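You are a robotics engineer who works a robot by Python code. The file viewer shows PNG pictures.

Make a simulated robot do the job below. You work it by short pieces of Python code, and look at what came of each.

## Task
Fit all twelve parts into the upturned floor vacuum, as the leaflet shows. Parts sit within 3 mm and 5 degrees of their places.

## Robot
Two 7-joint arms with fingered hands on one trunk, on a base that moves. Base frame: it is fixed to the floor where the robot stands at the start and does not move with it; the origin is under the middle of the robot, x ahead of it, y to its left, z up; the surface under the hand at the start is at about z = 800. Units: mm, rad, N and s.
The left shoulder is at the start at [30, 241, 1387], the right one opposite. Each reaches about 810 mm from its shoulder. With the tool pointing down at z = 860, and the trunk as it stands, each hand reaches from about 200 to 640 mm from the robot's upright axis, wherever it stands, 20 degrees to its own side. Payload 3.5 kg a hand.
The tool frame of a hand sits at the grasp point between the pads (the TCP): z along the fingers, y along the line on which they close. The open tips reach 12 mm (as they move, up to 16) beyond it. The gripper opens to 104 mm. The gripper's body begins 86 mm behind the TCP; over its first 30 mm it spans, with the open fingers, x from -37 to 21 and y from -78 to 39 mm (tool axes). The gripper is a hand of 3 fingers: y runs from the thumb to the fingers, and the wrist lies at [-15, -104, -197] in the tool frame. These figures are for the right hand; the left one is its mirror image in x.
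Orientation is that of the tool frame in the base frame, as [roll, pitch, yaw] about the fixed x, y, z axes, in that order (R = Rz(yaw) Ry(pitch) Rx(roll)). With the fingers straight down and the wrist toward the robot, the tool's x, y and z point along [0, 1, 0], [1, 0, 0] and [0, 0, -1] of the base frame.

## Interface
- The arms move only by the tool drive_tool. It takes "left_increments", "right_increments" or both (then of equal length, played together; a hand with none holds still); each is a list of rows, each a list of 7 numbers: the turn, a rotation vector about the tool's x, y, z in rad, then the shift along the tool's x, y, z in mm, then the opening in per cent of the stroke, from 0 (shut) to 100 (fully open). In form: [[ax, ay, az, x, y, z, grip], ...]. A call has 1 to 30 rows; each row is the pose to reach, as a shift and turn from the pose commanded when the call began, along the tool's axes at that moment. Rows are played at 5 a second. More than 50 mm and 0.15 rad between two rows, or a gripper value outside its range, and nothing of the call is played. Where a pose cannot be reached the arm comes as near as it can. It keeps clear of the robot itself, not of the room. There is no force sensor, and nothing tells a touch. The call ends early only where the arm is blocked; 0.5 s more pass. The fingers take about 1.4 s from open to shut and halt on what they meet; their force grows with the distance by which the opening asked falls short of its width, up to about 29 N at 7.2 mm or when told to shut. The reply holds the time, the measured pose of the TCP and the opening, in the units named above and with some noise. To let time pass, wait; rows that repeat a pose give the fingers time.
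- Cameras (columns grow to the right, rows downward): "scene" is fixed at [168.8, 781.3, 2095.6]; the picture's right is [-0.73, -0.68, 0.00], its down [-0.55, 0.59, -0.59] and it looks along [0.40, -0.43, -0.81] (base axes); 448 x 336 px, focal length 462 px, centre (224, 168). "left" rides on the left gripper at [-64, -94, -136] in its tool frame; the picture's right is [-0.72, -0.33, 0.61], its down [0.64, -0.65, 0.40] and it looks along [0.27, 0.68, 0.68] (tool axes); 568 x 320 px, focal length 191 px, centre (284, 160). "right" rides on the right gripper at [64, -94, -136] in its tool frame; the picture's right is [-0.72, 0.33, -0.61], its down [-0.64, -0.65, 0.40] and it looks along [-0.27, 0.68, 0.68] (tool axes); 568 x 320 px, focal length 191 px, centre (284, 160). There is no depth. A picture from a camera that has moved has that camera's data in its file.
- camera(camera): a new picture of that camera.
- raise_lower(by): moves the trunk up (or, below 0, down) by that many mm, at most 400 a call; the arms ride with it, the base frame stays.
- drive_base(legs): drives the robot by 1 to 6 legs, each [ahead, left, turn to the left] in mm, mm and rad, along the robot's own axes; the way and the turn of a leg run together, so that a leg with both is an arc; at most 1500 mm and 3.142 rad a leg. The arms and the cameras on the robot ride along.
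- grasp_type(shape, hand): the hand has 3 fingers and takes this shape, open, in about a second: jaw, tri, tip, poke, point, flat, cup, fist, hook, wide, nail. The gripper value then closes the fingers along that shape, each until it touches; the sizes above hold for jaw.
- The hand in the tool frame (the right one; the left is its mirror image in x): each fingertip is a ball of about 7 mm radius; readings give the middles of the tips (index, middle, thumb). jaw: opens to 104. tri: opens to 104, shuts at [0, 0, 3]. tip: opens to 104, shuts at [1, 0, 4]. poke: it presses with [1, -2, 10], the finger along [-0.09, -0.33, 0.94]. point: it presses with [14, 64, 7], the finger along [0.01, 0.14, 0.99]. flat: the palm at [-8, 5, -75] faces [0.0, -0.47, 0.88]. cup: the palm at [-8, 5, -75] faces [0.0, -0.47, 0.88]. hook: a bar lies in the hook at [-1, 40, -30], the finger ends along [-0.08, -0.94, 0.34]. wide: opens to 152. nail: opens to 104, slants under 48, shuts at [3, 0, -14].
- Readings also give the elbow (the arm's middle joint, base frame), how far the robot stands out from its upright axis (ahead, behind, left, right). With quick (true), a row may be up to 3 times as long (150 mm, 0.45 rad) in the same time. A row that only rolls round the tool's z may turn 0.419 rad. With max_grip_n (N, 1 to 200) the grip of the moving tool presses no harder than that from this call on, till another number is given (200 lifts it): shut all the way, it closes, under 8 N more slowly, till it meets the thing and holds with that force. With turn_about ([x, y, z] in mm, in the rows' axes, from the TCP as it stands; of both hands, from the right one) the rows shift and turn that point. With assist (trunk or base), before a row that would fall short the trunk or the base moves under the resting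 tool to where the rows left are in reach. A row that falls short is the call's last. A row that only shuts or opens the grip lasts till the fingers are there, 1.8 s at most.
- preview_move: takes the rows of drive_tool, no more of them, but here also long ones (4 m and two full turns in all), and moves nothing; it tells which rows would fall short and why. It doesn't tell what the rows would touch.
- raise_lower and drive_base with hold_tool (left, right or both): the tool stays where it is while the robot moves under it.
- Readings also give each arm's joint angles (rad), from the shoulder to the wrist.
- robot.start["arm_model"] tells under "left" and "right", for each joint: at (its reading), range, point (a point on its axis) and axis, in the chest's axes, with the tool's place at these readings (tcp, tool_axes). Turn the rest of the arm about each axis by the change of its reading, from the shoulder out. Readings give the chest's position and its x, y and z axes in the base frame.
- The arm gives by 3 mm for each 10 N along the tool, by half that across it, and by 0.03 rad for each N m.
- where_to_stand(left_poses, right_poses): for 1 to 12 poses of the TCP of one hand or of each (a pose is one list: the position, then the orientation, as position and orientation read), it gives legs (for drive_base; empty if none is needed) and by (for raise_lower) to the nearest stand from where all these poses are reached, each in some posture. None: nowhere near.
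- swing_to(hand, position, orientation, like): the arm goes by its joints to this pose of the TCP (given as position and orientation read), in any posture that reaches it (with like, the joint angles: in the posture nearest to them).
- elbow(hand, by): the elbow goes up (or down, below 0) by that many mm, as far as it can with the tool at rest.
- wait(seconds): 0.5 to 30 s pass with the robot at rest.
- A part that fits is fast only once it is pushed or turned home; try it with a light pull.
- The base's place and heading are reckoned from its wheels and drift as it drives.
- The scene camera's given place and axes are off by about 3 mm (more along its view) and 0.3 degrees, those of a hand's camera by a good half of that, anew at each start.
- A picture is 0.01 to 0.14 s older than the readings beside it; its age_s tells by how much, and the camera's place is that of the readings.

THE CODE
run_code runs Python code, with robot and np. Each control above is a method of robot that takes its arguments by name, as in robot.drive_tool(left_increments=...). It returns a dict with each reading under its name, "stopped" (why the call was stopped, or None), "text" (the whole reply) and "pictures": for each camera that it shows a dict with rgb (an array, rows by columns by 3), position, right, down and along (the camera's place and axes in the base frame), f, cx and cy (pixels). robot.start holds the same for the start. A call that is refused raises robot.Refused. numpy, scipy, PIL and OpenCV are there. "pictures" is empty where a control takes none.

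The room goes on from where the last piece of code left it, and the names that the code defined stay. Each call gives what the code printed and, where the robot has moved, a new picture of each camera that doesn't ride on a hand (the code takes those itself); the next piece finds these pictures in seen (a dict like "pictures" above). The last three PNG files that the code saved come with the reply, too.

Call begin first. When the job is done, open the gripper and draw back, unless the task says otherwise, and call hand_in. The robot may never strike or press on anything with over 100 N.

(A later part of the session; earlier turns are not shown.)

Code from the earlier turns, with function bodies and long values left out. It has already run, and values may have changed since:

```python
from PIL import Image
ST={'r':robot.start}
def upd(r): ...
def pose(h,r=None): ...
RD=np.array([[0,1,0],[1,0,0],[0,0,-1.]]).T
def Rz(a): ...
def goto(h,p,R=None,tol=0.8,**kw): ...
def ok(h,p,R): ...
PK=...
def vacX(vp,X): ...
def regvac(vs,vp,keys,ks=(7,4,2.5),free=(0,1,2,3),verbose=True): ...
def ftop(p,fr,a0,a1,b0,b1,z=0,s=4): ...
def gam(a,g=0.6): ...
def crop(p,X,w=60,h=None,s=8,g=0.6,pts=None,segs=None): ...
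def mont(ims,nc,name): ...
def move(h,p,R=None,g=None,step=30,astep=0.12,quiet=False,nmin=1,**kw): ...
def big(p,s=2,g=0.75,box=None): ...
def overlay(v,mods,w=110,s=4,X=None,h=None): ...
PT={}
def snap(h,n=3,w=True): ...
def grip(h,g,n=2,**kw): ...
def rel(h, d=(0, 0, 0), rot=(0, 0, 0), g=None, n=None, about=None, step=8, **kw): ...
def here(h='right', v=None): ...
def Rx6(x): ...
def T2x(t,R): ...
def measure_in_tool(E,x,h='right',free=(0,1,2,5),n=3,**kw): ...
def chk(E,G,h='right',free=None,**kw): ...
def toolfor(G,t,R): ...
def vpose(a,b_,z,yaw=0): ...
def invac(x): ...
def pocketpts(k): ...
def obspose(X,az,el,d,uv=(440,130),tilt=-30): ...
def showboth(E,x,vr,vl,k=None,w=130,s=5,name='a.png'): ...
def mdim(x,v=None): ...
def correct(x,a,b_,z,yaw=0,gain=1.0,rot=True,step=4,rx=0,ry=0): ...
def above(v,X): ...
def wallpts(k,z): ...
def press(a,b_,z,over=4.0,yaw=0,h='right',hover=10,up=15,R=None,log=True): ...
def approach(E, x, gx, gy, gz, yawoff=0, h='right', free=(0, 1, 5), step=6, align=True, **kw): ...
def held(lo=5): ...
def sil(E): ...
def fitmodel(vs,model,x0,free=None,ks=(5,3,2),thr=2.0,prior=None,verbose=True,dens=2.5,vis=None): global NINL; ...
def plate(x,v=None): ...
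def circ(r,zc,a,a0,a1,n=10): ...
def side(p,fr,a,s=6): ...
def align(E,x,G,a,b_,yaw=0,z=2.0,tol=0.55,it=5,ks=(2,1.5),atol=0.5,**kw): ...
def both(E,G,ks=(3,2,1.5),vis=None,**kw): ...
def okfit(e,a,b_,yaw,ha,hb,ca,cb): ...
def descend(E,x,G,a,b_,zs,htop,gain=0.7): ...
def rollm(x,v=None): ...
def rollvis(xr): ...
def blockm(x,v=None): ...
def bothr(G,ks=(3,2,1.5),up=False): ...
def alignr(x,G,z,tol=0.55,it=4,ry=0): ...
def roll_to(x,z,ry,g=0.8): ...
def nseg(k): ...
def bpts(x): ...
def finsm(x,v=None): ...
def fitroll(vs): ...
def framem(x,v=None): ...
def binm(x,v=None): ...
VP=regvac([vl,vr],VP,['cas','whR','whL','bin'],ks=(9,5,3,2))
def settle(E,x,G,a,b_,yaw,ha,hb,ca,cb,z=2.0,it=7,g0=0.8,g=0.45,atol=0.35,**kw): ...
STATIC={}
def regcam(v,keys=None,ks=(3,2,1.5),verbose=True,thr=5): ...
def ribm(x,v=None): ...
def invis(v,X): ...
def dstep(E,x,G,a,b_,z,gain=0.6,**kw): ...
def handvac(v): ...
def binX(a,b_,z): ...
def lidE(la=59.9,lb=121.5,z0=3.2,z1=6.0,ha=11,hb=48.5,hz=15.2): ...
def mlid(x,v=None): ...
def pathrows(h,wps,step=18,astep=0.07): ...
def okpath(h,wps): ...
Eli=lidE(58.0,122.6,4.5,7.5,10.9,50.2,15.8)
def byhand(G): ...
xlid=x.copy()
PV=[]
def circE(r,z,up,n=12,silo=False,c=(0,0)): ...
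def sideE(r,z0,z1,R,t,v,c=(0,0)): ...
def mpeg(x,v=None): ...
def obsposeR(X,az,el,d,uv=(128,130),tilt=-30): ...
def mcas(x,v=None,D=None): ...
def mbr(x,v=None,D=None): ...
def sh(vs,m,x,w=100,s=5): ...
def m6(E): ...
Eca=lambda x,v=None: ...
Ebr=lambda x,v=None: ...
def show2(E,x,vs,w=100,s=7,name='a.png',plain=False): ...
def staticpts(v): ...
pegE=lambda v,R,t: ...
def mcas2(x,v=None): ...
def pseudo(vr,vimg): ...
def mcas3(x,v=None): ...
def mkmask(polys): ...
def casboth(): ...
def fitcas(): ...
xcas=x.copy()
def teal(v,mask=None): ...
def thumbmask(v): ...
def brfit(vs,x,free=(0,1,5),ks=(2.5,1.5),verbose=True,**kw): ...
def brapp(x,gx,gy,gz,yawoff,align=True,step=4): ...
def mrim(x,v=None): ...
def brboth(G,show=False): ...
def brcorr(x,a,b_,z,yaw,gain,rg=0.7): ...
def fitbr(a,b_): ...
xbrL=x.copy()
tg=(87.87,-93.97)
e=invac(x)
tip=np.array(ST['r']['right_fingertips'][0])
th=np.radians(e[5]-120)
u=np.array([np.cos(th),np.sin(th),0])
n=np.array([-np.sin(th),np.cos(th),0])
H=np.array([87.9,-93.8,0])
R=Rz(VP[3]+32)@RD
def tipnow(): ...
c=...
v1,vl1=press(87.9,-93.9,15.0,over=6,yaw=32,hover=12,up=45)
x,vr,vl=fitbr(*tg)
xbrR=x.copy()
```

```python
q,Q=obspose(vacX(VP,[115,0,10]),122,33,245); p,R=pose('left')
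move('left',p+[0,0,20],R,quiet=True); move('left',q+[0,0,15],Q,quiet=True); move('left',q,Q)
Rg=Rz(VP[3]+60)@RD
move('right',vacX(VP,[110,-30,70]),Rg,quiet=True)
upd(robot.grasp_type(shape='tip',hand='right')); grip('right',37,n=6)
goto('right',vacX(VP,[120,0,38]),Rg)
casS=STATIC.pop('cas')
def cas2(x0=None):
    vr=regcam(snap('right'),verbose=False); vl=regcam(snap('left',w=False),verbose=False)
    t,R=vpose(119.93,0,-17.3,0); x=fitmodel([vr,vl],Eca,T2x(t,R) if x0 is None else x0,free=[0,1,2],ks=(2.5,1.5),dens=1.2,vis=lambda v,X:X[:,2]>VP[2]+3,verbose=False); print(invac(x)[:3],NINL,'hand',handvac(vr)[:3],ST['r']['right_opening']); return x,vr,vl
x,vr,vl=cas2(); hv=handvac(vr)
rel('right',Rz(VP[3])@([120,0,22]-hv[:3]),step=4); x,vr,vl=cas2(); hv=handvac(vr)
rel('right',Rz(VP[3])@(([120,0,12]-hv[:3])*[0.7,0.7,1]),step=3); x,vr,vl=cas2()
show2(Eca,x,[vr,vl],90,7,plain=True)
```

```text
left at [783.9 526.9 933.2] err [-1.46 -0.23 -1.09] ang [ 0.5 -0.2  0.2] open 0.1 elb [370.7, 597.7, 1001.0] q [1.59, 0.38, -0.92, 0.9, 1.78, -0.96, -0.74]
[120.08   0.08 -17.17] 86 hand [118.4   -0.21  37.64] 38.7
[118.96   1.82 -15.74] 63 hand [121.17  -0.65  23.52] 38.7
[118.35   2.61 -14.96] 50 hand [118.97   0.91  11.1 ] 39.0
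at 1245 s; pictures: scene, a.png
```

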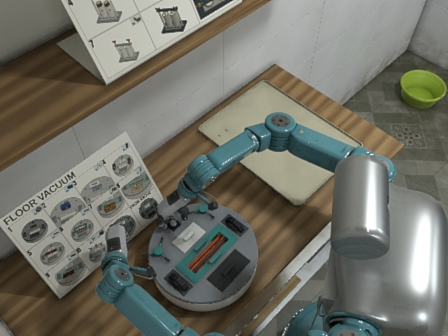

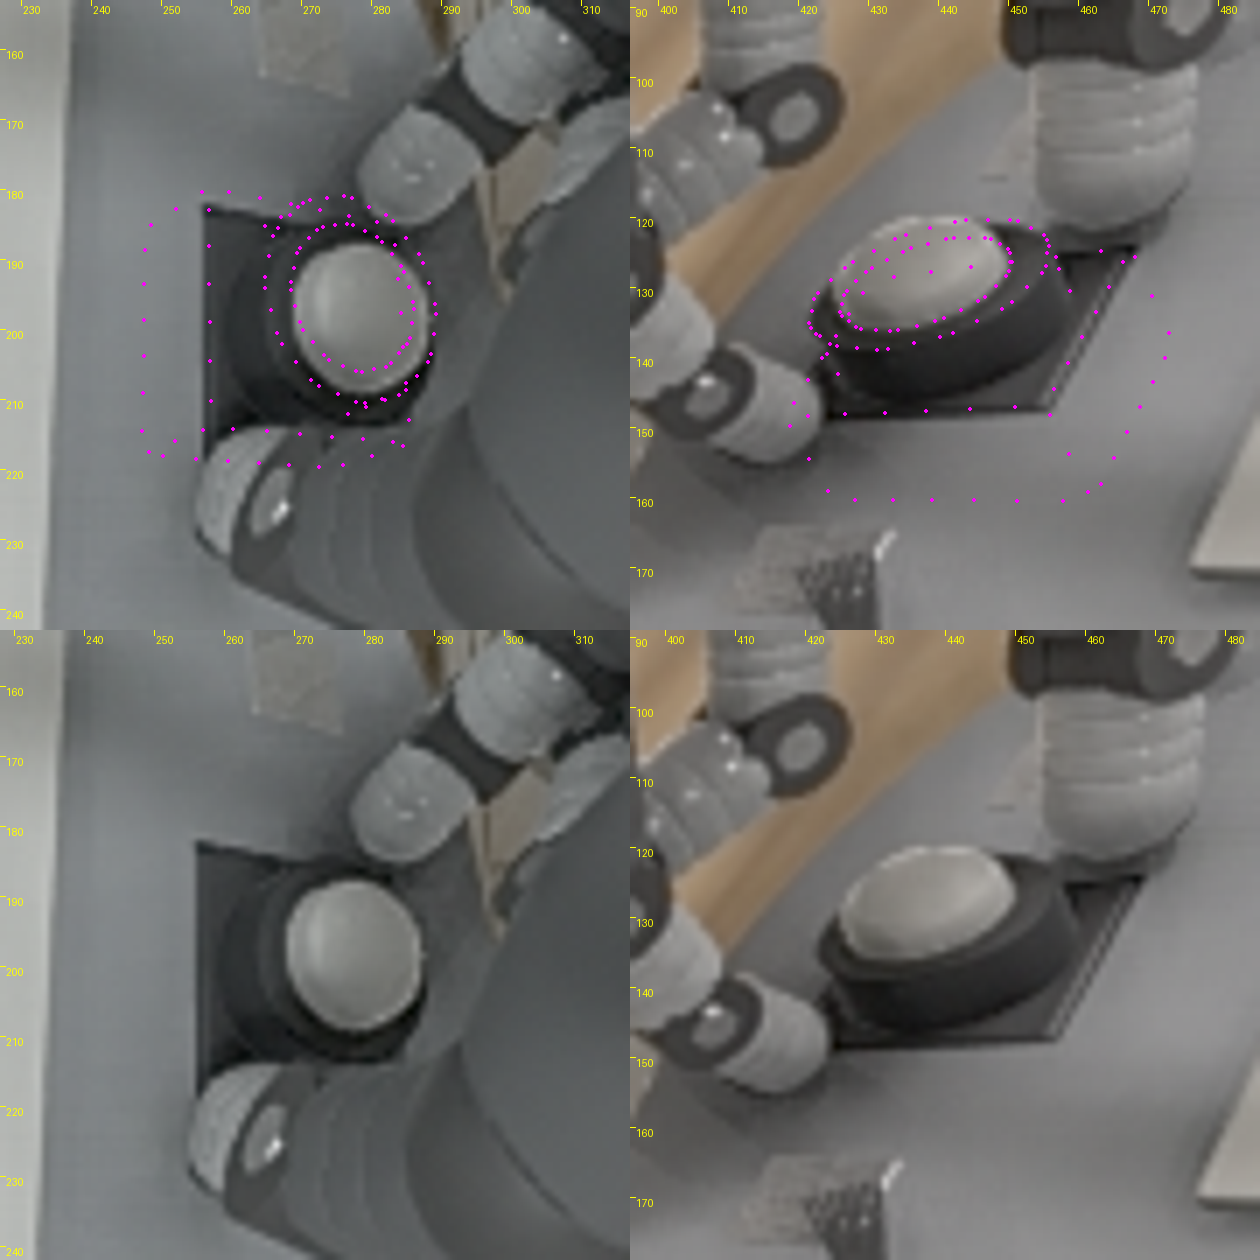

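```python
X0=vacX(VP,[120,0,8])
grip('right',20,n=6,max_grip_n=3); held(18)
a1=snap('left'); 
rel('right',(0,0,3.2),step=1)
a2=snap('left'); vr=regcam(snap('right',w=False),verbose=False); print(handvac(vr),ST['r']['right_opening'])
mont([crop(a1,X0,70,s=10),crop(a2,X0,70,s=10)],2,'a.png')
```

```text
opening 26.0 [-0.3, 18.7, 3.7] [0.6, -20.8, 2.6]
[118.82   0.8   13.44   0.     0.01  60.12] 24.6
at 1249 s; pictures: scene, a.png
```

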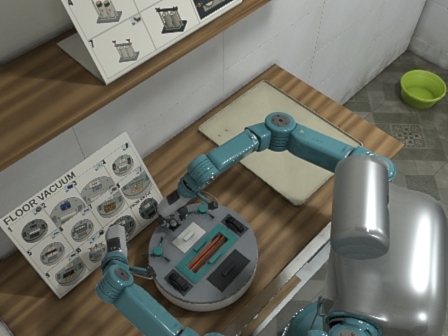

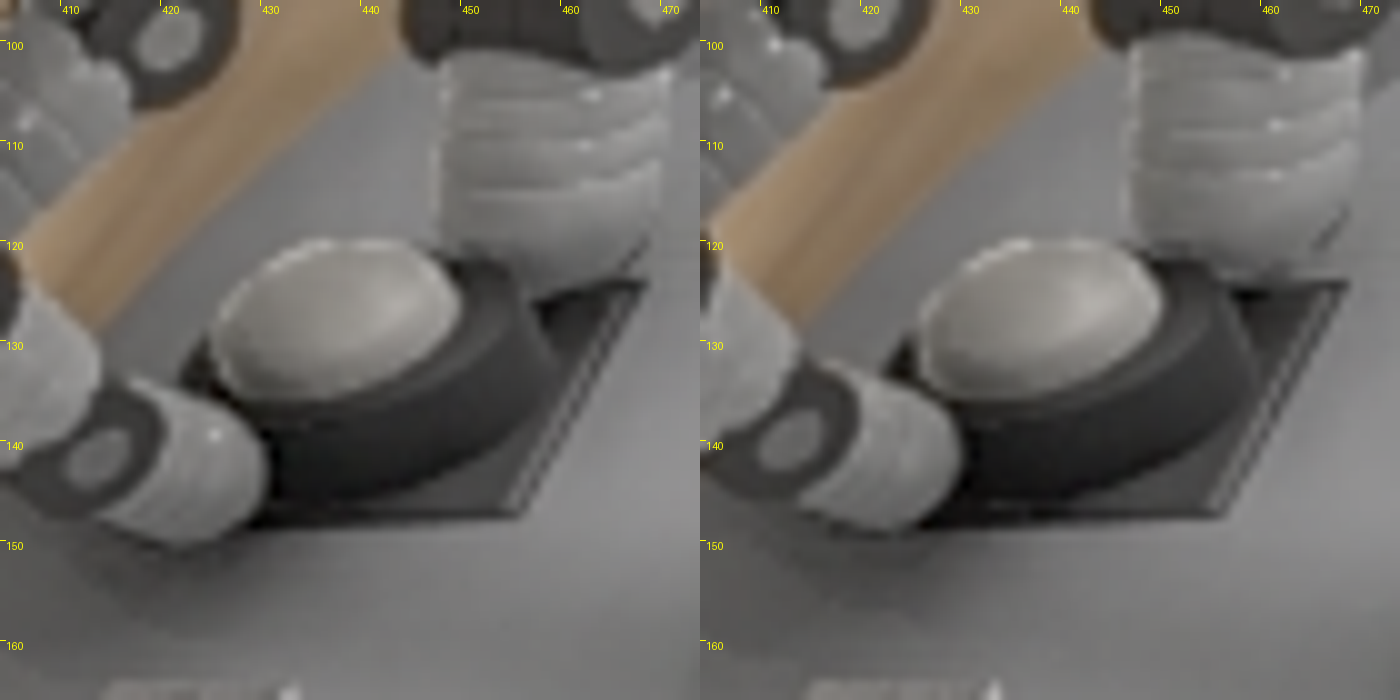

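```python
grip('right',37,n=4); rel('right',(0,0,55),step=8); STATIC['cas']=casS
q,Q=obspose(vacX(VP,[60,60,8]),125,30,265); print(q)
p,R=pose('left'); move('left',p+[-10,20,15],R,quiet=True); move('left',q,Q)
def pulltest(a,b_,ztcp,yaw,gopen,gshut,force=3,lift=3.2,w=80,off=(0,0,0),zlook=8):
    Rg=Rz(VP[3]+yaw)@RD; T=np.array([a,b_,ztcp],float)-Rz(yaw)@RD@np.array(off,float)
    grip('right',gopen,n=4,max_grip_n=200)
    p,R=pose('right'); r=move('right',np.r_[vacX(VP,T)[:2],max(p[2],VP[2]+60)],Rg,quiet=True); assert not r['ex']
    r=goto('right',vacX(VP,T+[0,0,26]),Rg); assert not r['ex']
    for dz,g_ in ((12,1),(0,0.7)):
        hv=handvac(regcam(snap('right'),verbose=False)); rel('right',Rz(VP[3])@((T+[0,0,dz]-hv[:3])*[g_,g_,1]),step=3)
    hv=handvac(regcam(snap('right'),verbose=False)); print('at',hv[:3],'want',T)
    assert np.hypot(*(hv[:2]-T[:2]))<2.2
    grip('right',gshut,n=6,max_grip_n=force); o1=ST['r']['right_opening']
    r1=regcam(snap('right'),verbose=False); l1=snap('left',w=False)
    rel('right',(0,0,lift),step=1)
    r2=regcam(snap('right'),verbose=False); l2=snap('left',w=False); print('open',o1,ST['r']['right_opening'],'rose',handvac(r2)[2]-handvac(r1)[2])
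    X=vacX(VP,[a,b_,zlook]); s=max(3,480//w)
    return [crop(r1,X,w,s=s),crop(r2,X,w,s=s),crop(l1,X,w,s=s),crop(l2,X,w,s=s)],(r1,r2,l1,l2)
ims,vv=pulltest(87.9,-93.9,12.5,30,35,17)
for v_ in vv[:2]: print(invac(brfit([v_],xbrR,free=(2,5),verbose=False)))
mont(ims,4,'a.png')
```

```text
[709.27 603.35 937.48]
left at [709.8 604.4 938.9] err [0.53 1.05 1.42] ang [-0.   0.2  0.2] open 0.1 elb [292.9, 652.4, 981.9] q [1.46, 0.67, -0.82, 1.15, 1.89, -0.99, -0.72]
at [ 88.35 -94.05  13.19] want [ 87.9 -93.9  12.5]
open 18.6 18.3 rose 2.70332419367503
[ 87.63 -94.1    0.55   0.01   0.49  60.22]
[ 87.63 -94.1    0.58   0.01   0.49  59.96]
at 1267 s; pictures: scene, a.png
```

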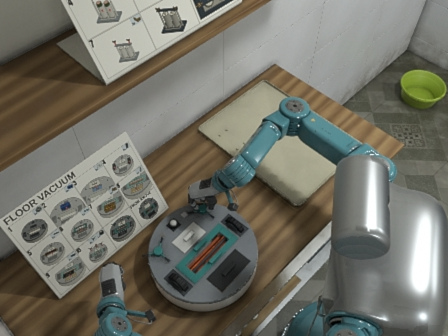

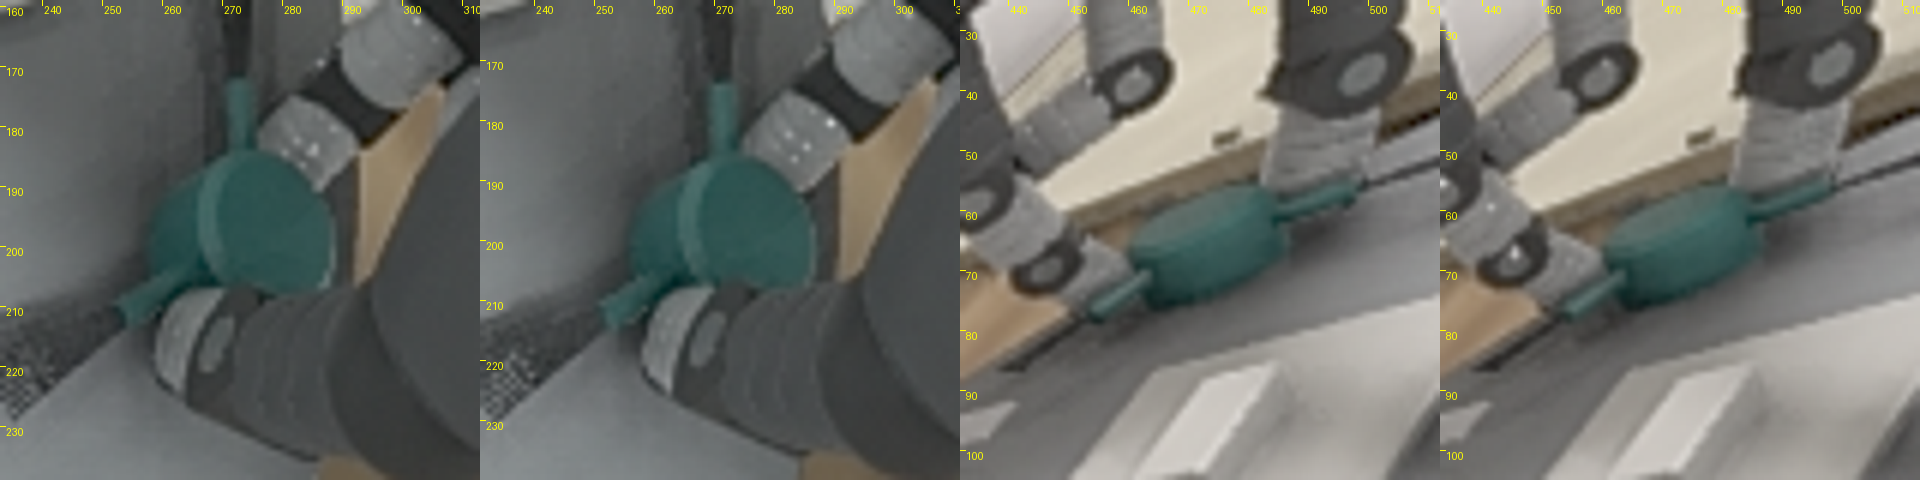

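```python
grip('right',35,n=4,max_grip_n=200); rel('right',(0,0,50),step=8)
ims,vv=pulltest(87.9,93.9,12.5,30,35,17)
for v_ in vv[:2]: print(invac(brfit([v_],xbrL,free=(2,5),verbose=False)))
grip('right',35,n=4,max_grip_n=200); rel('right',(0,0,55),step=8)
mont(ims,4,'a.png'); print(PT['whA'],PT['whB'],PK['whL'],PK['whR'])
vr=regcam(snap('right')); mont([gam(ftop(v_,VP,-70,40,85,160,22,5).clip(0,255),0.6) for v_ in (vr,PV[0],PV[4])],3,'b.png')
```

```text
at [87.44 94.42 13.18] want [87.9 93.9 12.5]
open 19.7 18.7 rose 1.0985738004430914
[87.78 94.11 -0.13  0.   -0.12 59.17]
[87.78 94.11 -0.06  0.   -0.12 59.12]
[ 958.56 -252.95  -26.09   35.41   77.7   804.8   848.53] [ 867.25 -310.38   94.68   36.1    77.98  802.94  846.78] [np.float64(-57.81364791646658), np.float64(21.669842521942666), np.float64(101.06470636396855), np.float64(138.89003711351106)] [np.float64(-57.77754619731638), np.float64(21.700813781905936), np.float64(-138.88578901785414), np.float64(-101.0851527240179)]
 reg right [-0.79  0.09 -1.   -0.24 -0.78 -1.92] n 150 inl 136 mad 0.18
at 1287 s; pictures: scene, a.png, b.png
```

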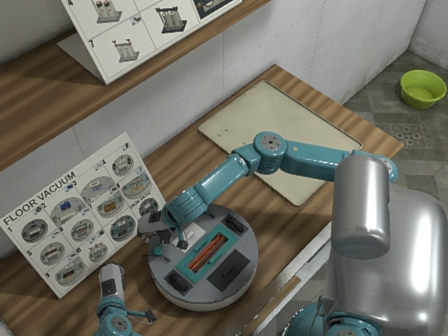

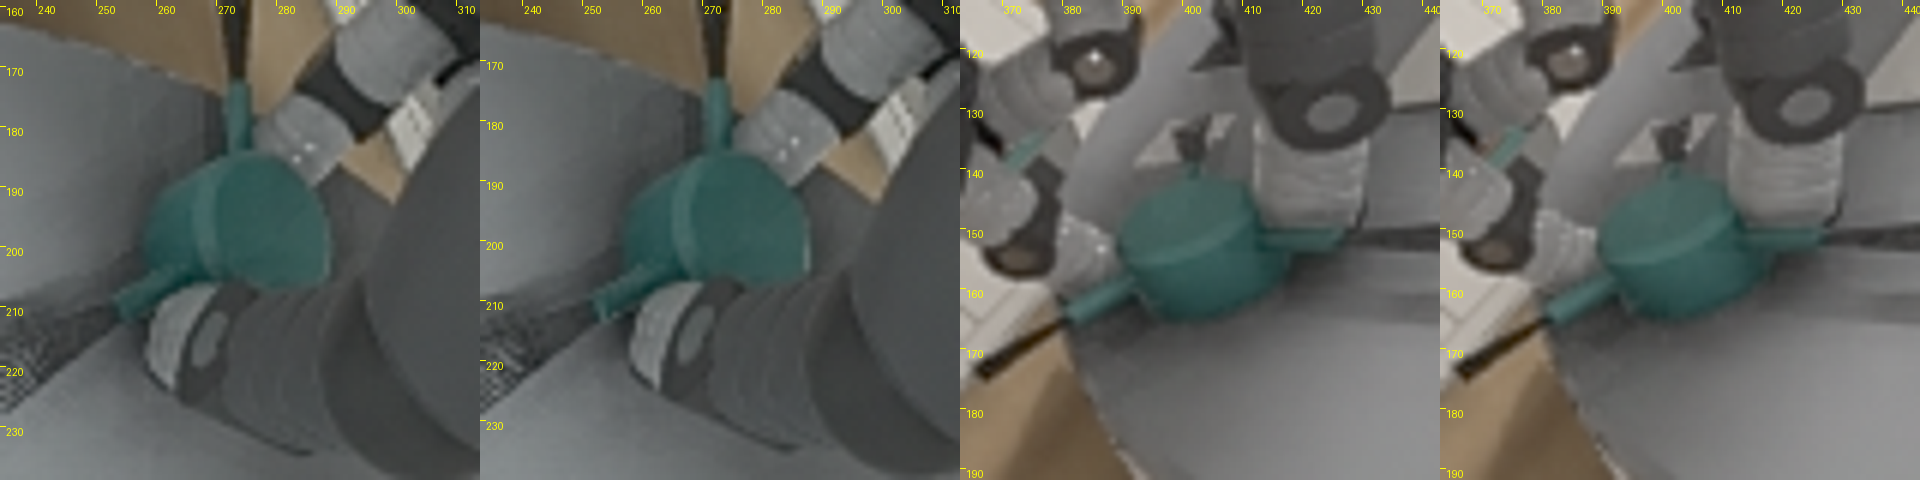

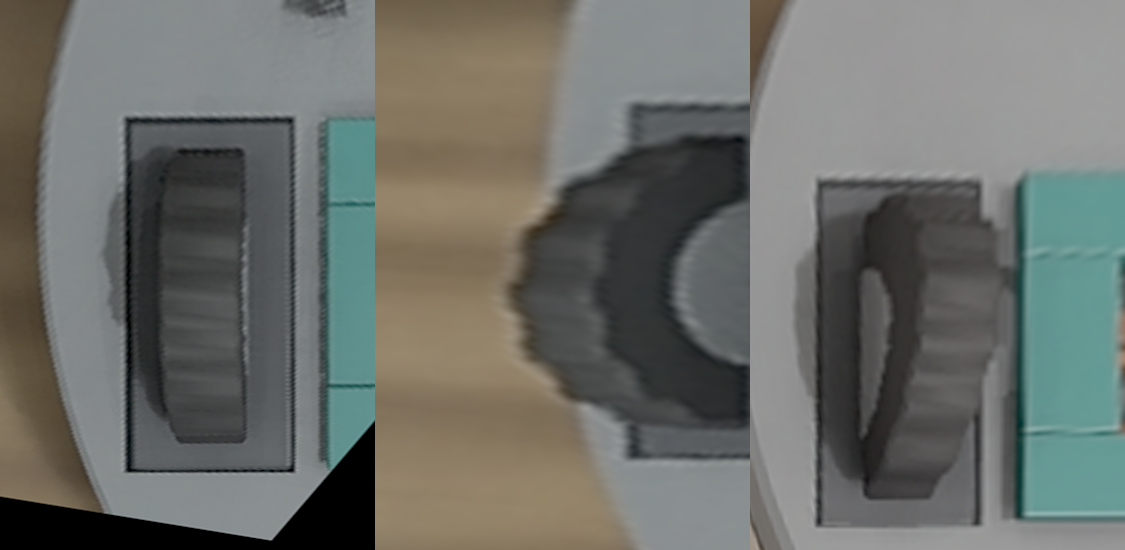

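```python
move('right',vacX(VP,[20,90,75]),Rz(VP[3]+70)@RD,quiet=True)
q,Q=obspose(vacX(VP,[-20,60,8]),135,35,300); print(q,invac(T2x(q,Q))[:3])
if ok('left',q,Q): move('left',q,Q)
ims1,vv1=pulltest(-18,120,18.5,90,29,8,force=4,lift=3.5,w=120,zlook=5)
grip('right',29,n=4,max_grip_n=200); rel('right',(0,0,55),step=8)
mont(ims1,4,'a.png')
```

```text
[583.49 619.34 966.98] [-32.19 243.86  94.23]
left at [582.7 620.  965.1] err [-0.79  0.66 -1.88] ang [-0.3 -0.4 -0.2] open 0.1 elb [153.3, 688.2, 1007.3] q [1.35, 1.18, -0.81, 1.8, 1.8, -0.83, -0.28]
at [-17.68 121.62  17.1 ] want [-18.  120.   18.5]
open 15.7 14.0 rose 1.8965849782240412
at 1307 s; pictures: scene, a.png
```

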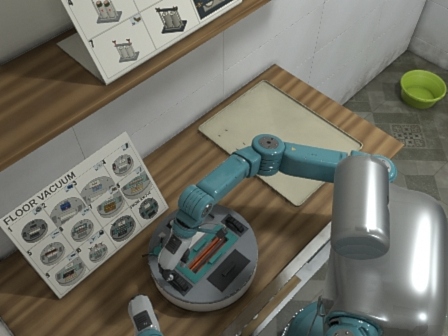

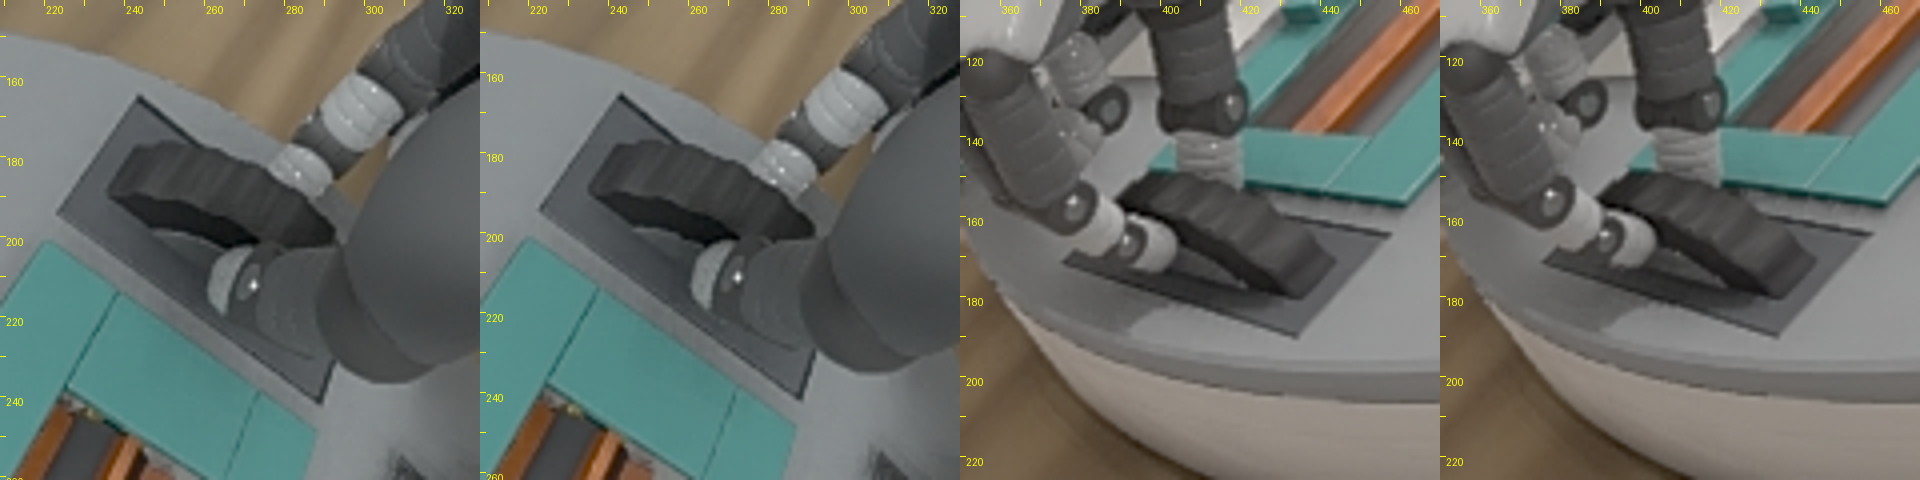

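```python
move('right',vacX(VP,[0,-20,75]),Rz(VP[3]+90)@RD,quiet=True)
ims1,vv1=pulltest(-18,-120,18.5,90,29,8,force=4,lift=3.5,w=120,zlook=5)
grip('right',29,n=4,max_grip_n=200); rel('right',(0,0,55),step=8)
wps=[(vacX(VP,[-40,-20,75]),Rz(VP[3]+60)@RD),(vacX(VP,[-99,0,70]),Rz(VP[3]+1)@RD)]
assert okpath('right',wps)
for q,Q in wps: move('right',q,Q,quiet=True)
ims2,vv2=pulltest(-99.3,0.8,14.0,0,22,3,force=4,lift=3.5,w=160,zlook=5)
grip('right',22,n=4,max_grip_n=200); rel('right',(0,0,50),step=8)
mont(ims1+ims2,4,'a.png')
for k in (0,1): print(invac(fitmodel([vv2[k],regcam(vv2[k+2],verbose=False)],m6(Eli),xlid,ks=(2.5,1.5),verbose=False)))
```

```text
at [ -17.14 -119.21   18.09] want [ -18.  -120.    18.5]
open 13.0 9.6 rose 3.486081317538037
at [-99.61   1.41  14.09] want [-99.3   0.8  14. ]
open 8.1 7.2 rose 4.509419711270425
[-99.53   0.37  -4.77   0.81   0.57   0.29]
[-99.53   0.3   -4.7    0.6    0.3    0.17]
at 1345 s; pictures: scene, a.png
```

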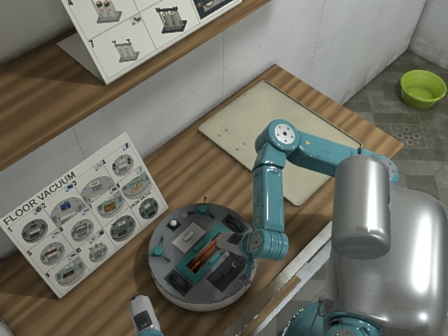

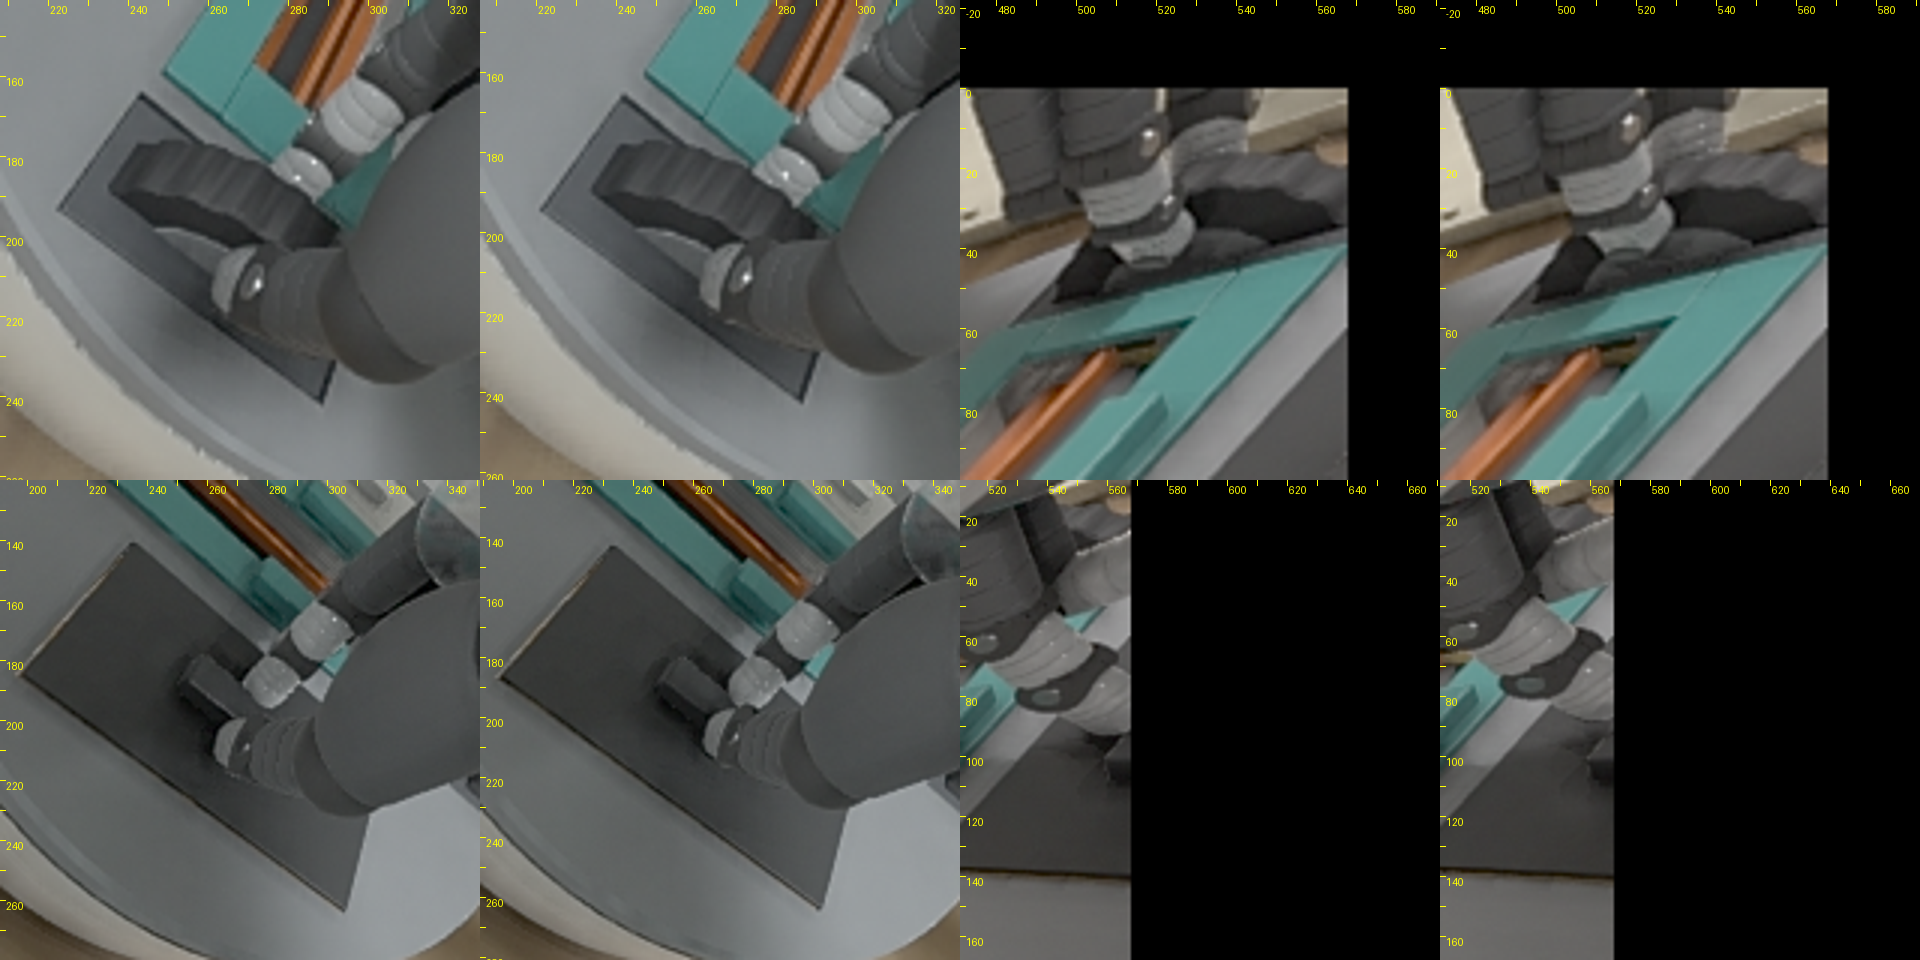

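```python
upd(robot.grasp_type(shape='nail',hand='right'))
ims2,vv2=pulltest(-99.3,0.8,-3.4,0,19,0,force=6,lift=3.5,w=160,zlook=5,off=(3,0,0))
grip('right',18,n=4,max_grip_n=200); rel('right',(0,0,65),step=8)
mont(ims2,4,'a.png')
for k in (0,1): print(invac(fitmodel([vv2[k],regcam(vv2[k+2],verbose=False)],m6(Eli),xlid,ks=(2.5,1.5),verbose=False)))
```

```text
at [-99.57  -2.85  -3.21] want [-99.3  -2.2  -3.4]
open 8.3 7.4 rose 2.0555128257044544
[-100.19    1.37   -3.68    0.72    1.82    0.26]
[-99.76   1.23  -4.12   0.77   1.18   0.26]
at 1363 s; pictures: scene, a.png
```

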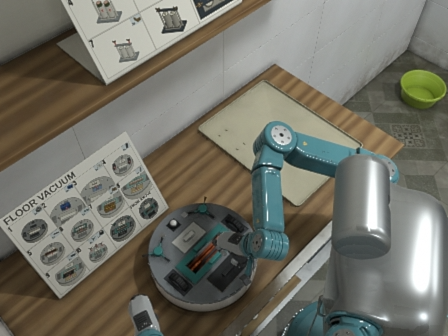

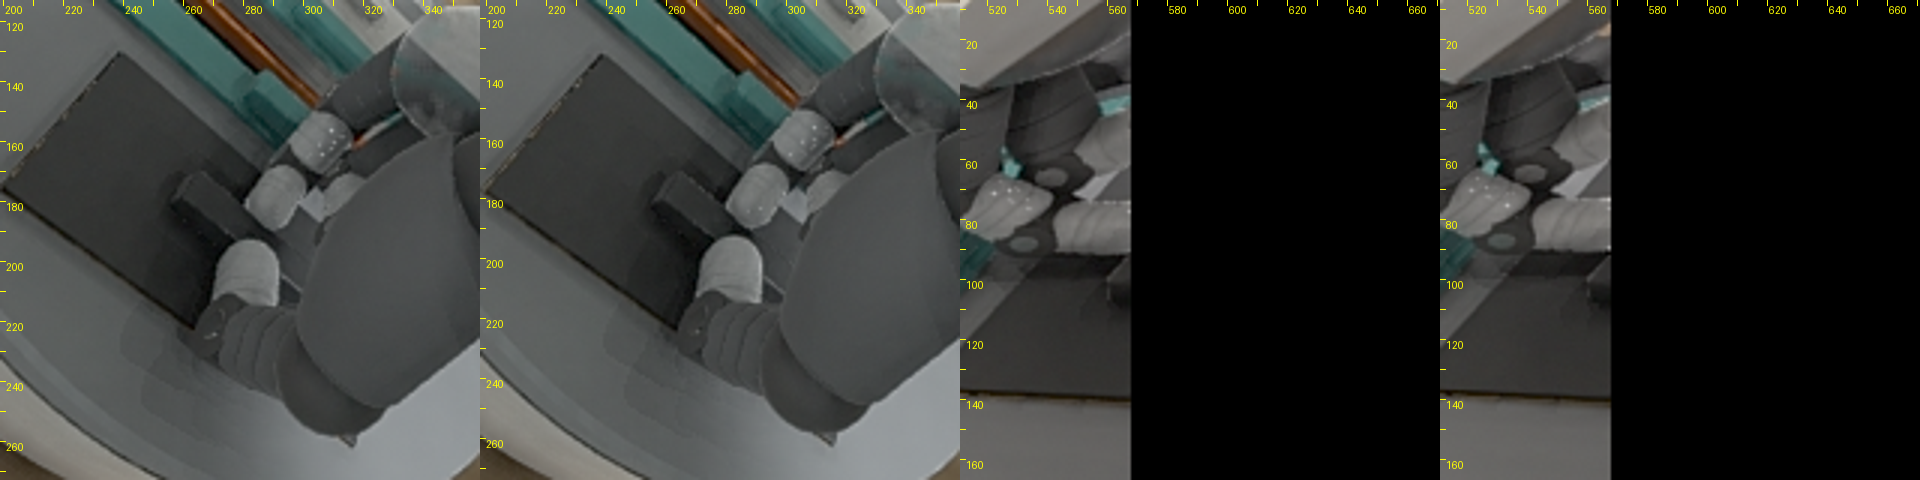

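```python
wps=[(vacX(VP,[-40,0,70]),Rz(VP[3]+45)@RD),(vacX(VP,[55,0,65]),Rz(VP[3]+90)@RD)]
assert okpath('right',wps)
for q,Q in wps: move('right',q,Q,quiet=True)
ims1,vv1=pulltest(55.6,-0.15,-3.6,90,42,20,force=6,lift=3.5,w=120,zlook=5,off=(3,0,0))
grip('right',41,n=4,max_grip_n=200); rel('right',(0,0,68),step=8)
upd(robot.grasp_type(shape='jaw',hand='right'))
ims3,vv3=pulltest(-18,-120,18.5,90,29,5,force=8,lift=3.5,w=120,zlook=5,off=(-2,0,0))
grip('right',29,n=4,max_grip_n=200); rel('right',(0,0,55),step=8)
mont(ims1+ims3,4,'a.png')
```

```text
at [58.35  0.04 -3.68] want [58.6  -0.15 -3.6 ]
open 32.6 32.4 rose 1.3759596896843505
at [ -19.78 -121.13   19.04] want [ -20.  -120.    18.5]
open 13.5 13.7 rose 1.5255657673793621
at 1402 s; pictures: scene, a.png
```

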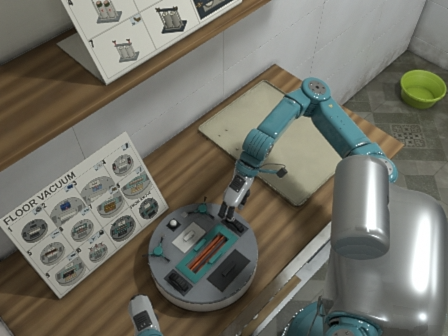

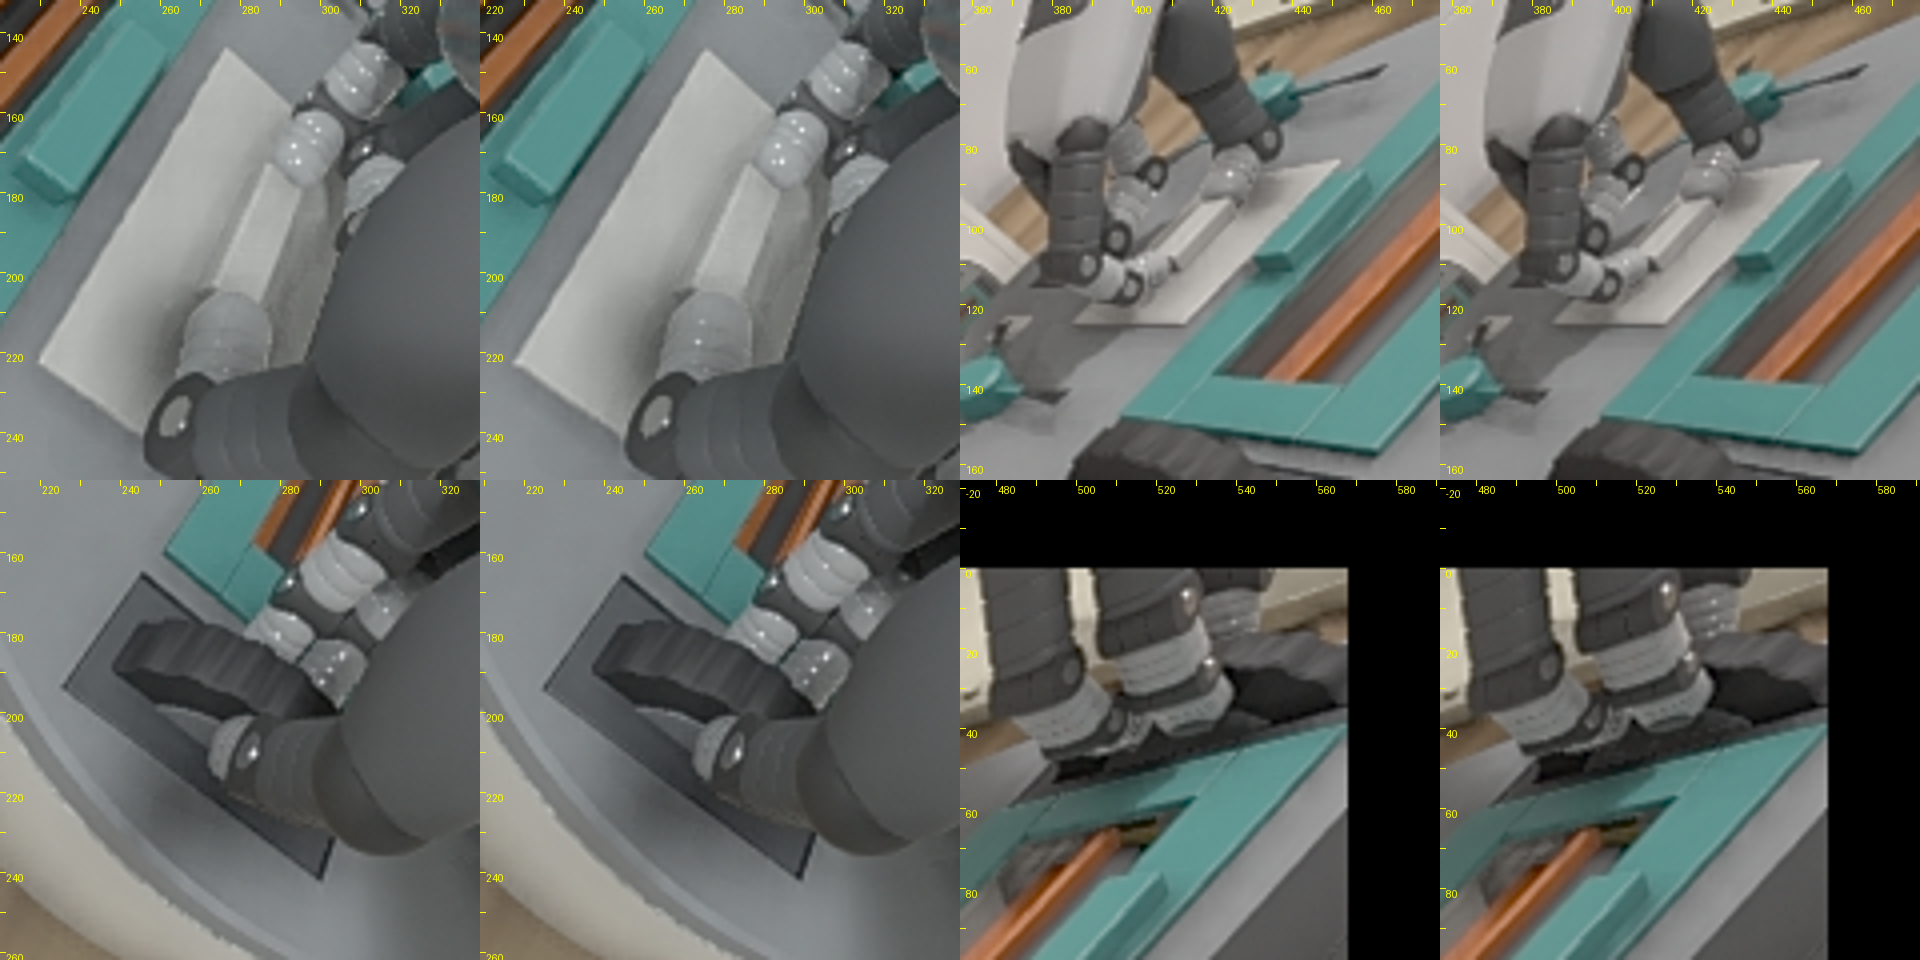

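```python
wps=[(vacX(VP,[-18,-30,72]),Rz(VP[3]+70)@RD),(vacX(VP,[-18,0,65]),Rz(VP[3]+0.5)@RD),(vacX(VP,[-18,0,10]),Rz(VP[3]+0.5)@RD)]
assert okpath('right',wps)
for q,Q in wps[:2]: move('right',q,Q,quiet=True)
ims1,vv1=pulltest(-18.07,0.05,14.2,0,77,58,force=8,lift=3.5,w=160,zlook=5,off=(-2,0,0))
grip('right',77,n=4,max_grip_n=200); rel('right',(0,0,65),step=8)
mont(ims1,4,'a.png')
Ef,xf=STATIC['frame']; x0=T2x(vacX(VP,xf[:3]),Rz(VP[3])@Rx6(xf)); fs=STATIC.pop('frame')
for k in (0,1): print(invac(fitmodel([regcam(vv1[k],verbose=False),regcam(vv1[k+2],verbose=False)],m6(Ef),x0,ks=(2.5,1.5),verbose=False)))
STATIC['frame']=fs
```

```text
at [-18.6    2.79  13.4 ] want [-18.07   2.05  14.2 ]
open 65.7 65.7 rose 1.0522562624857983
[-18.68  -0.38  -3.62   0.46   0.84   0.7 ]
[-18.95  -0.39  -3.03   0.01   1.72   0.27]
at 1422 s; pictures: scene, a.png
```

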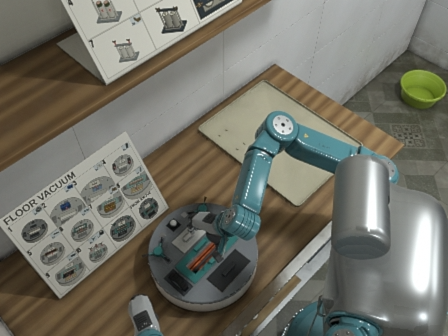

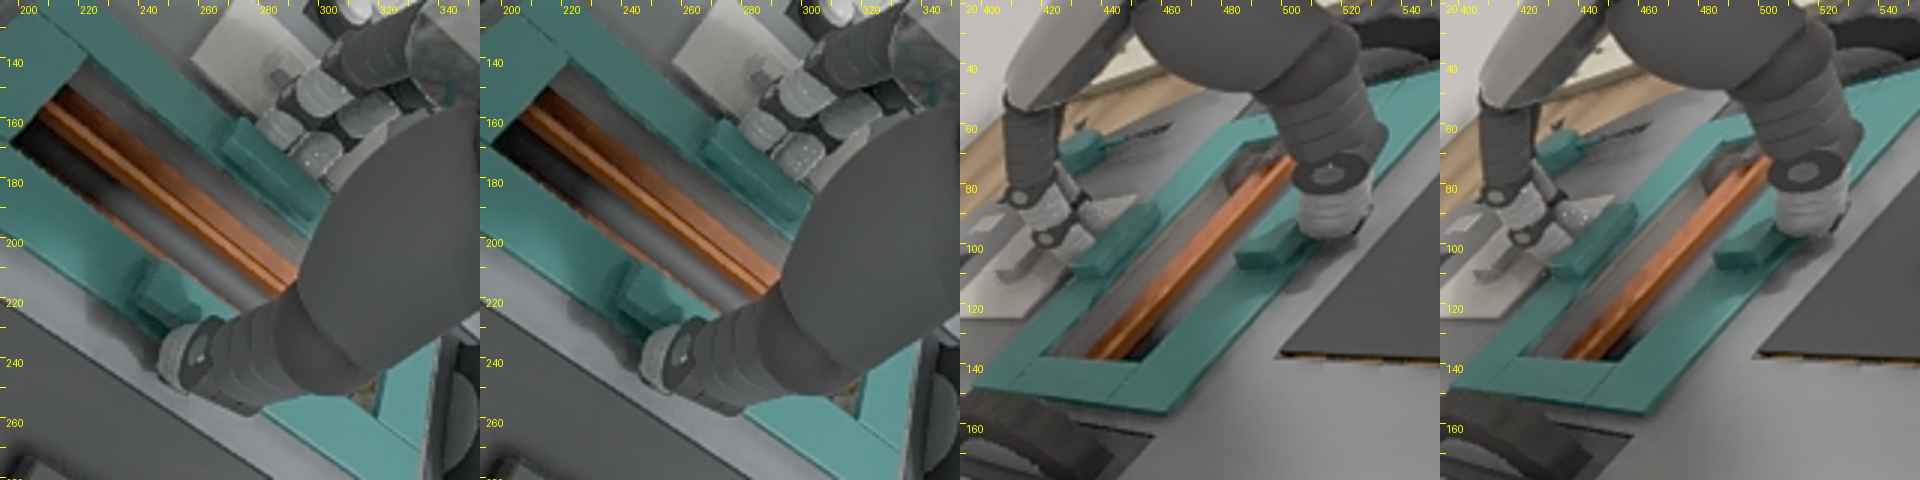

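```python
grip('right',0,n=3)
FV=[]
for (a,b_,z,yaw) in ((60,-40,130,60),(110,30,110,45),(0,40,130,80)):
    q=vacX(VP,[a,b_,z]); Q=Rz(yaw)@RD
    if ok('right',q,Q): move('right',q,Q,quiet=True); FV.append(regcam(snap('right',4)))
q,Q=obspose(vacX(VP,[0,20,0]),130,48,340); print(q)
if ok('left',q,Q): move('left',q,Q,quiet=True)
move('right',vacX(VP,[40,-150,130]),Rz(70)@RD,quiet=True); FV.append(regcam(snap('right',4))); FV.append(regcam(snap('left',4)))
print('vac',regvac([v_['raw'] for v_ in FV],VP,['whL','whR']))
for nm,x0 in (('brL',xbrL),('brR',xbrR)): print(nm,invac(brfit(FV,x0,free=range(6),verbose=False)),NINL)
print('lid',invac(fitmodel(FV,m6(Eli),xlid,ks=(2,1.5),verbose=False)))
print('cas',invac(fitmodel(FV,Eca,xcas,free=[0,1,2],ks=(2,1.5),dens=1.2,vis=lambda v,X:X[:,2]>VP[2]+3,verbose=False)))
for k in ('frame','cover'):
    E_,xv=STATIC[k]; print(k,invac(fitmodel(FV,m6(E_),T2x(vacX(VP,xv[:3]),Rz(VP[3])@Rx6(xv)),ks=(2,1.5),verbose=False)))
mont([gam(ftop(v_,VP,-180,180,-180,180,4,2.4).clip(0,255),0.7) for v_ in (FV[0],FV[-1])],2,'a.png')
mont([big(v_,1.6) for v_ in (FV[1],FV[-2])],2,'b.png')
```

```text
reg right [ 0.15  0.14  0.13  0.03 -3.75  0.71] n 496 inl 415 mad 0.2
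 reg right [-0.11 -0.73 -0.39 -1.72 -0.89  1.83] n 299 inl 249 mad 0.16
 reg right [-0.26 -0.34 -0.49  0.39 -2.01 -0.56] n 455 inl 357 mad 0.16
[ 617.29  585.08 1017.07]
 reg right [ 0.13 -0.43 -0.94  1.09 -3.34 -0.07] n 478 inl 392 mad 0.18
 reg left [ 0.04  0.52  0.05 -1.35  0.42  0.04] n 470 inl 366 mad 0.17
vac [625.43, 376.55, 873.49, 2.09] n 425 mad 0.25
vac [625.43 376.55 873.49   2.09]
brL [87.83 94.15  1.23  0.93 -1.29 59.95] 409
brR [ 87.51 -93.87   1.43   0.38  -1.01  61.17] 325
lid [-99.13  -0.48  -3.62  -0.6   -1.27  -0.12]
cas [120.3   -0.14 -17.21   0.     0.     0.  ]
frame [-18.11  -0.01  -4.34  -0.2    0.25   0.04]
cover [55.86 -0.11 -4.24  0.09  0.87  0.03]
at 1437 s; pictures: scene, a.png, b.png
```

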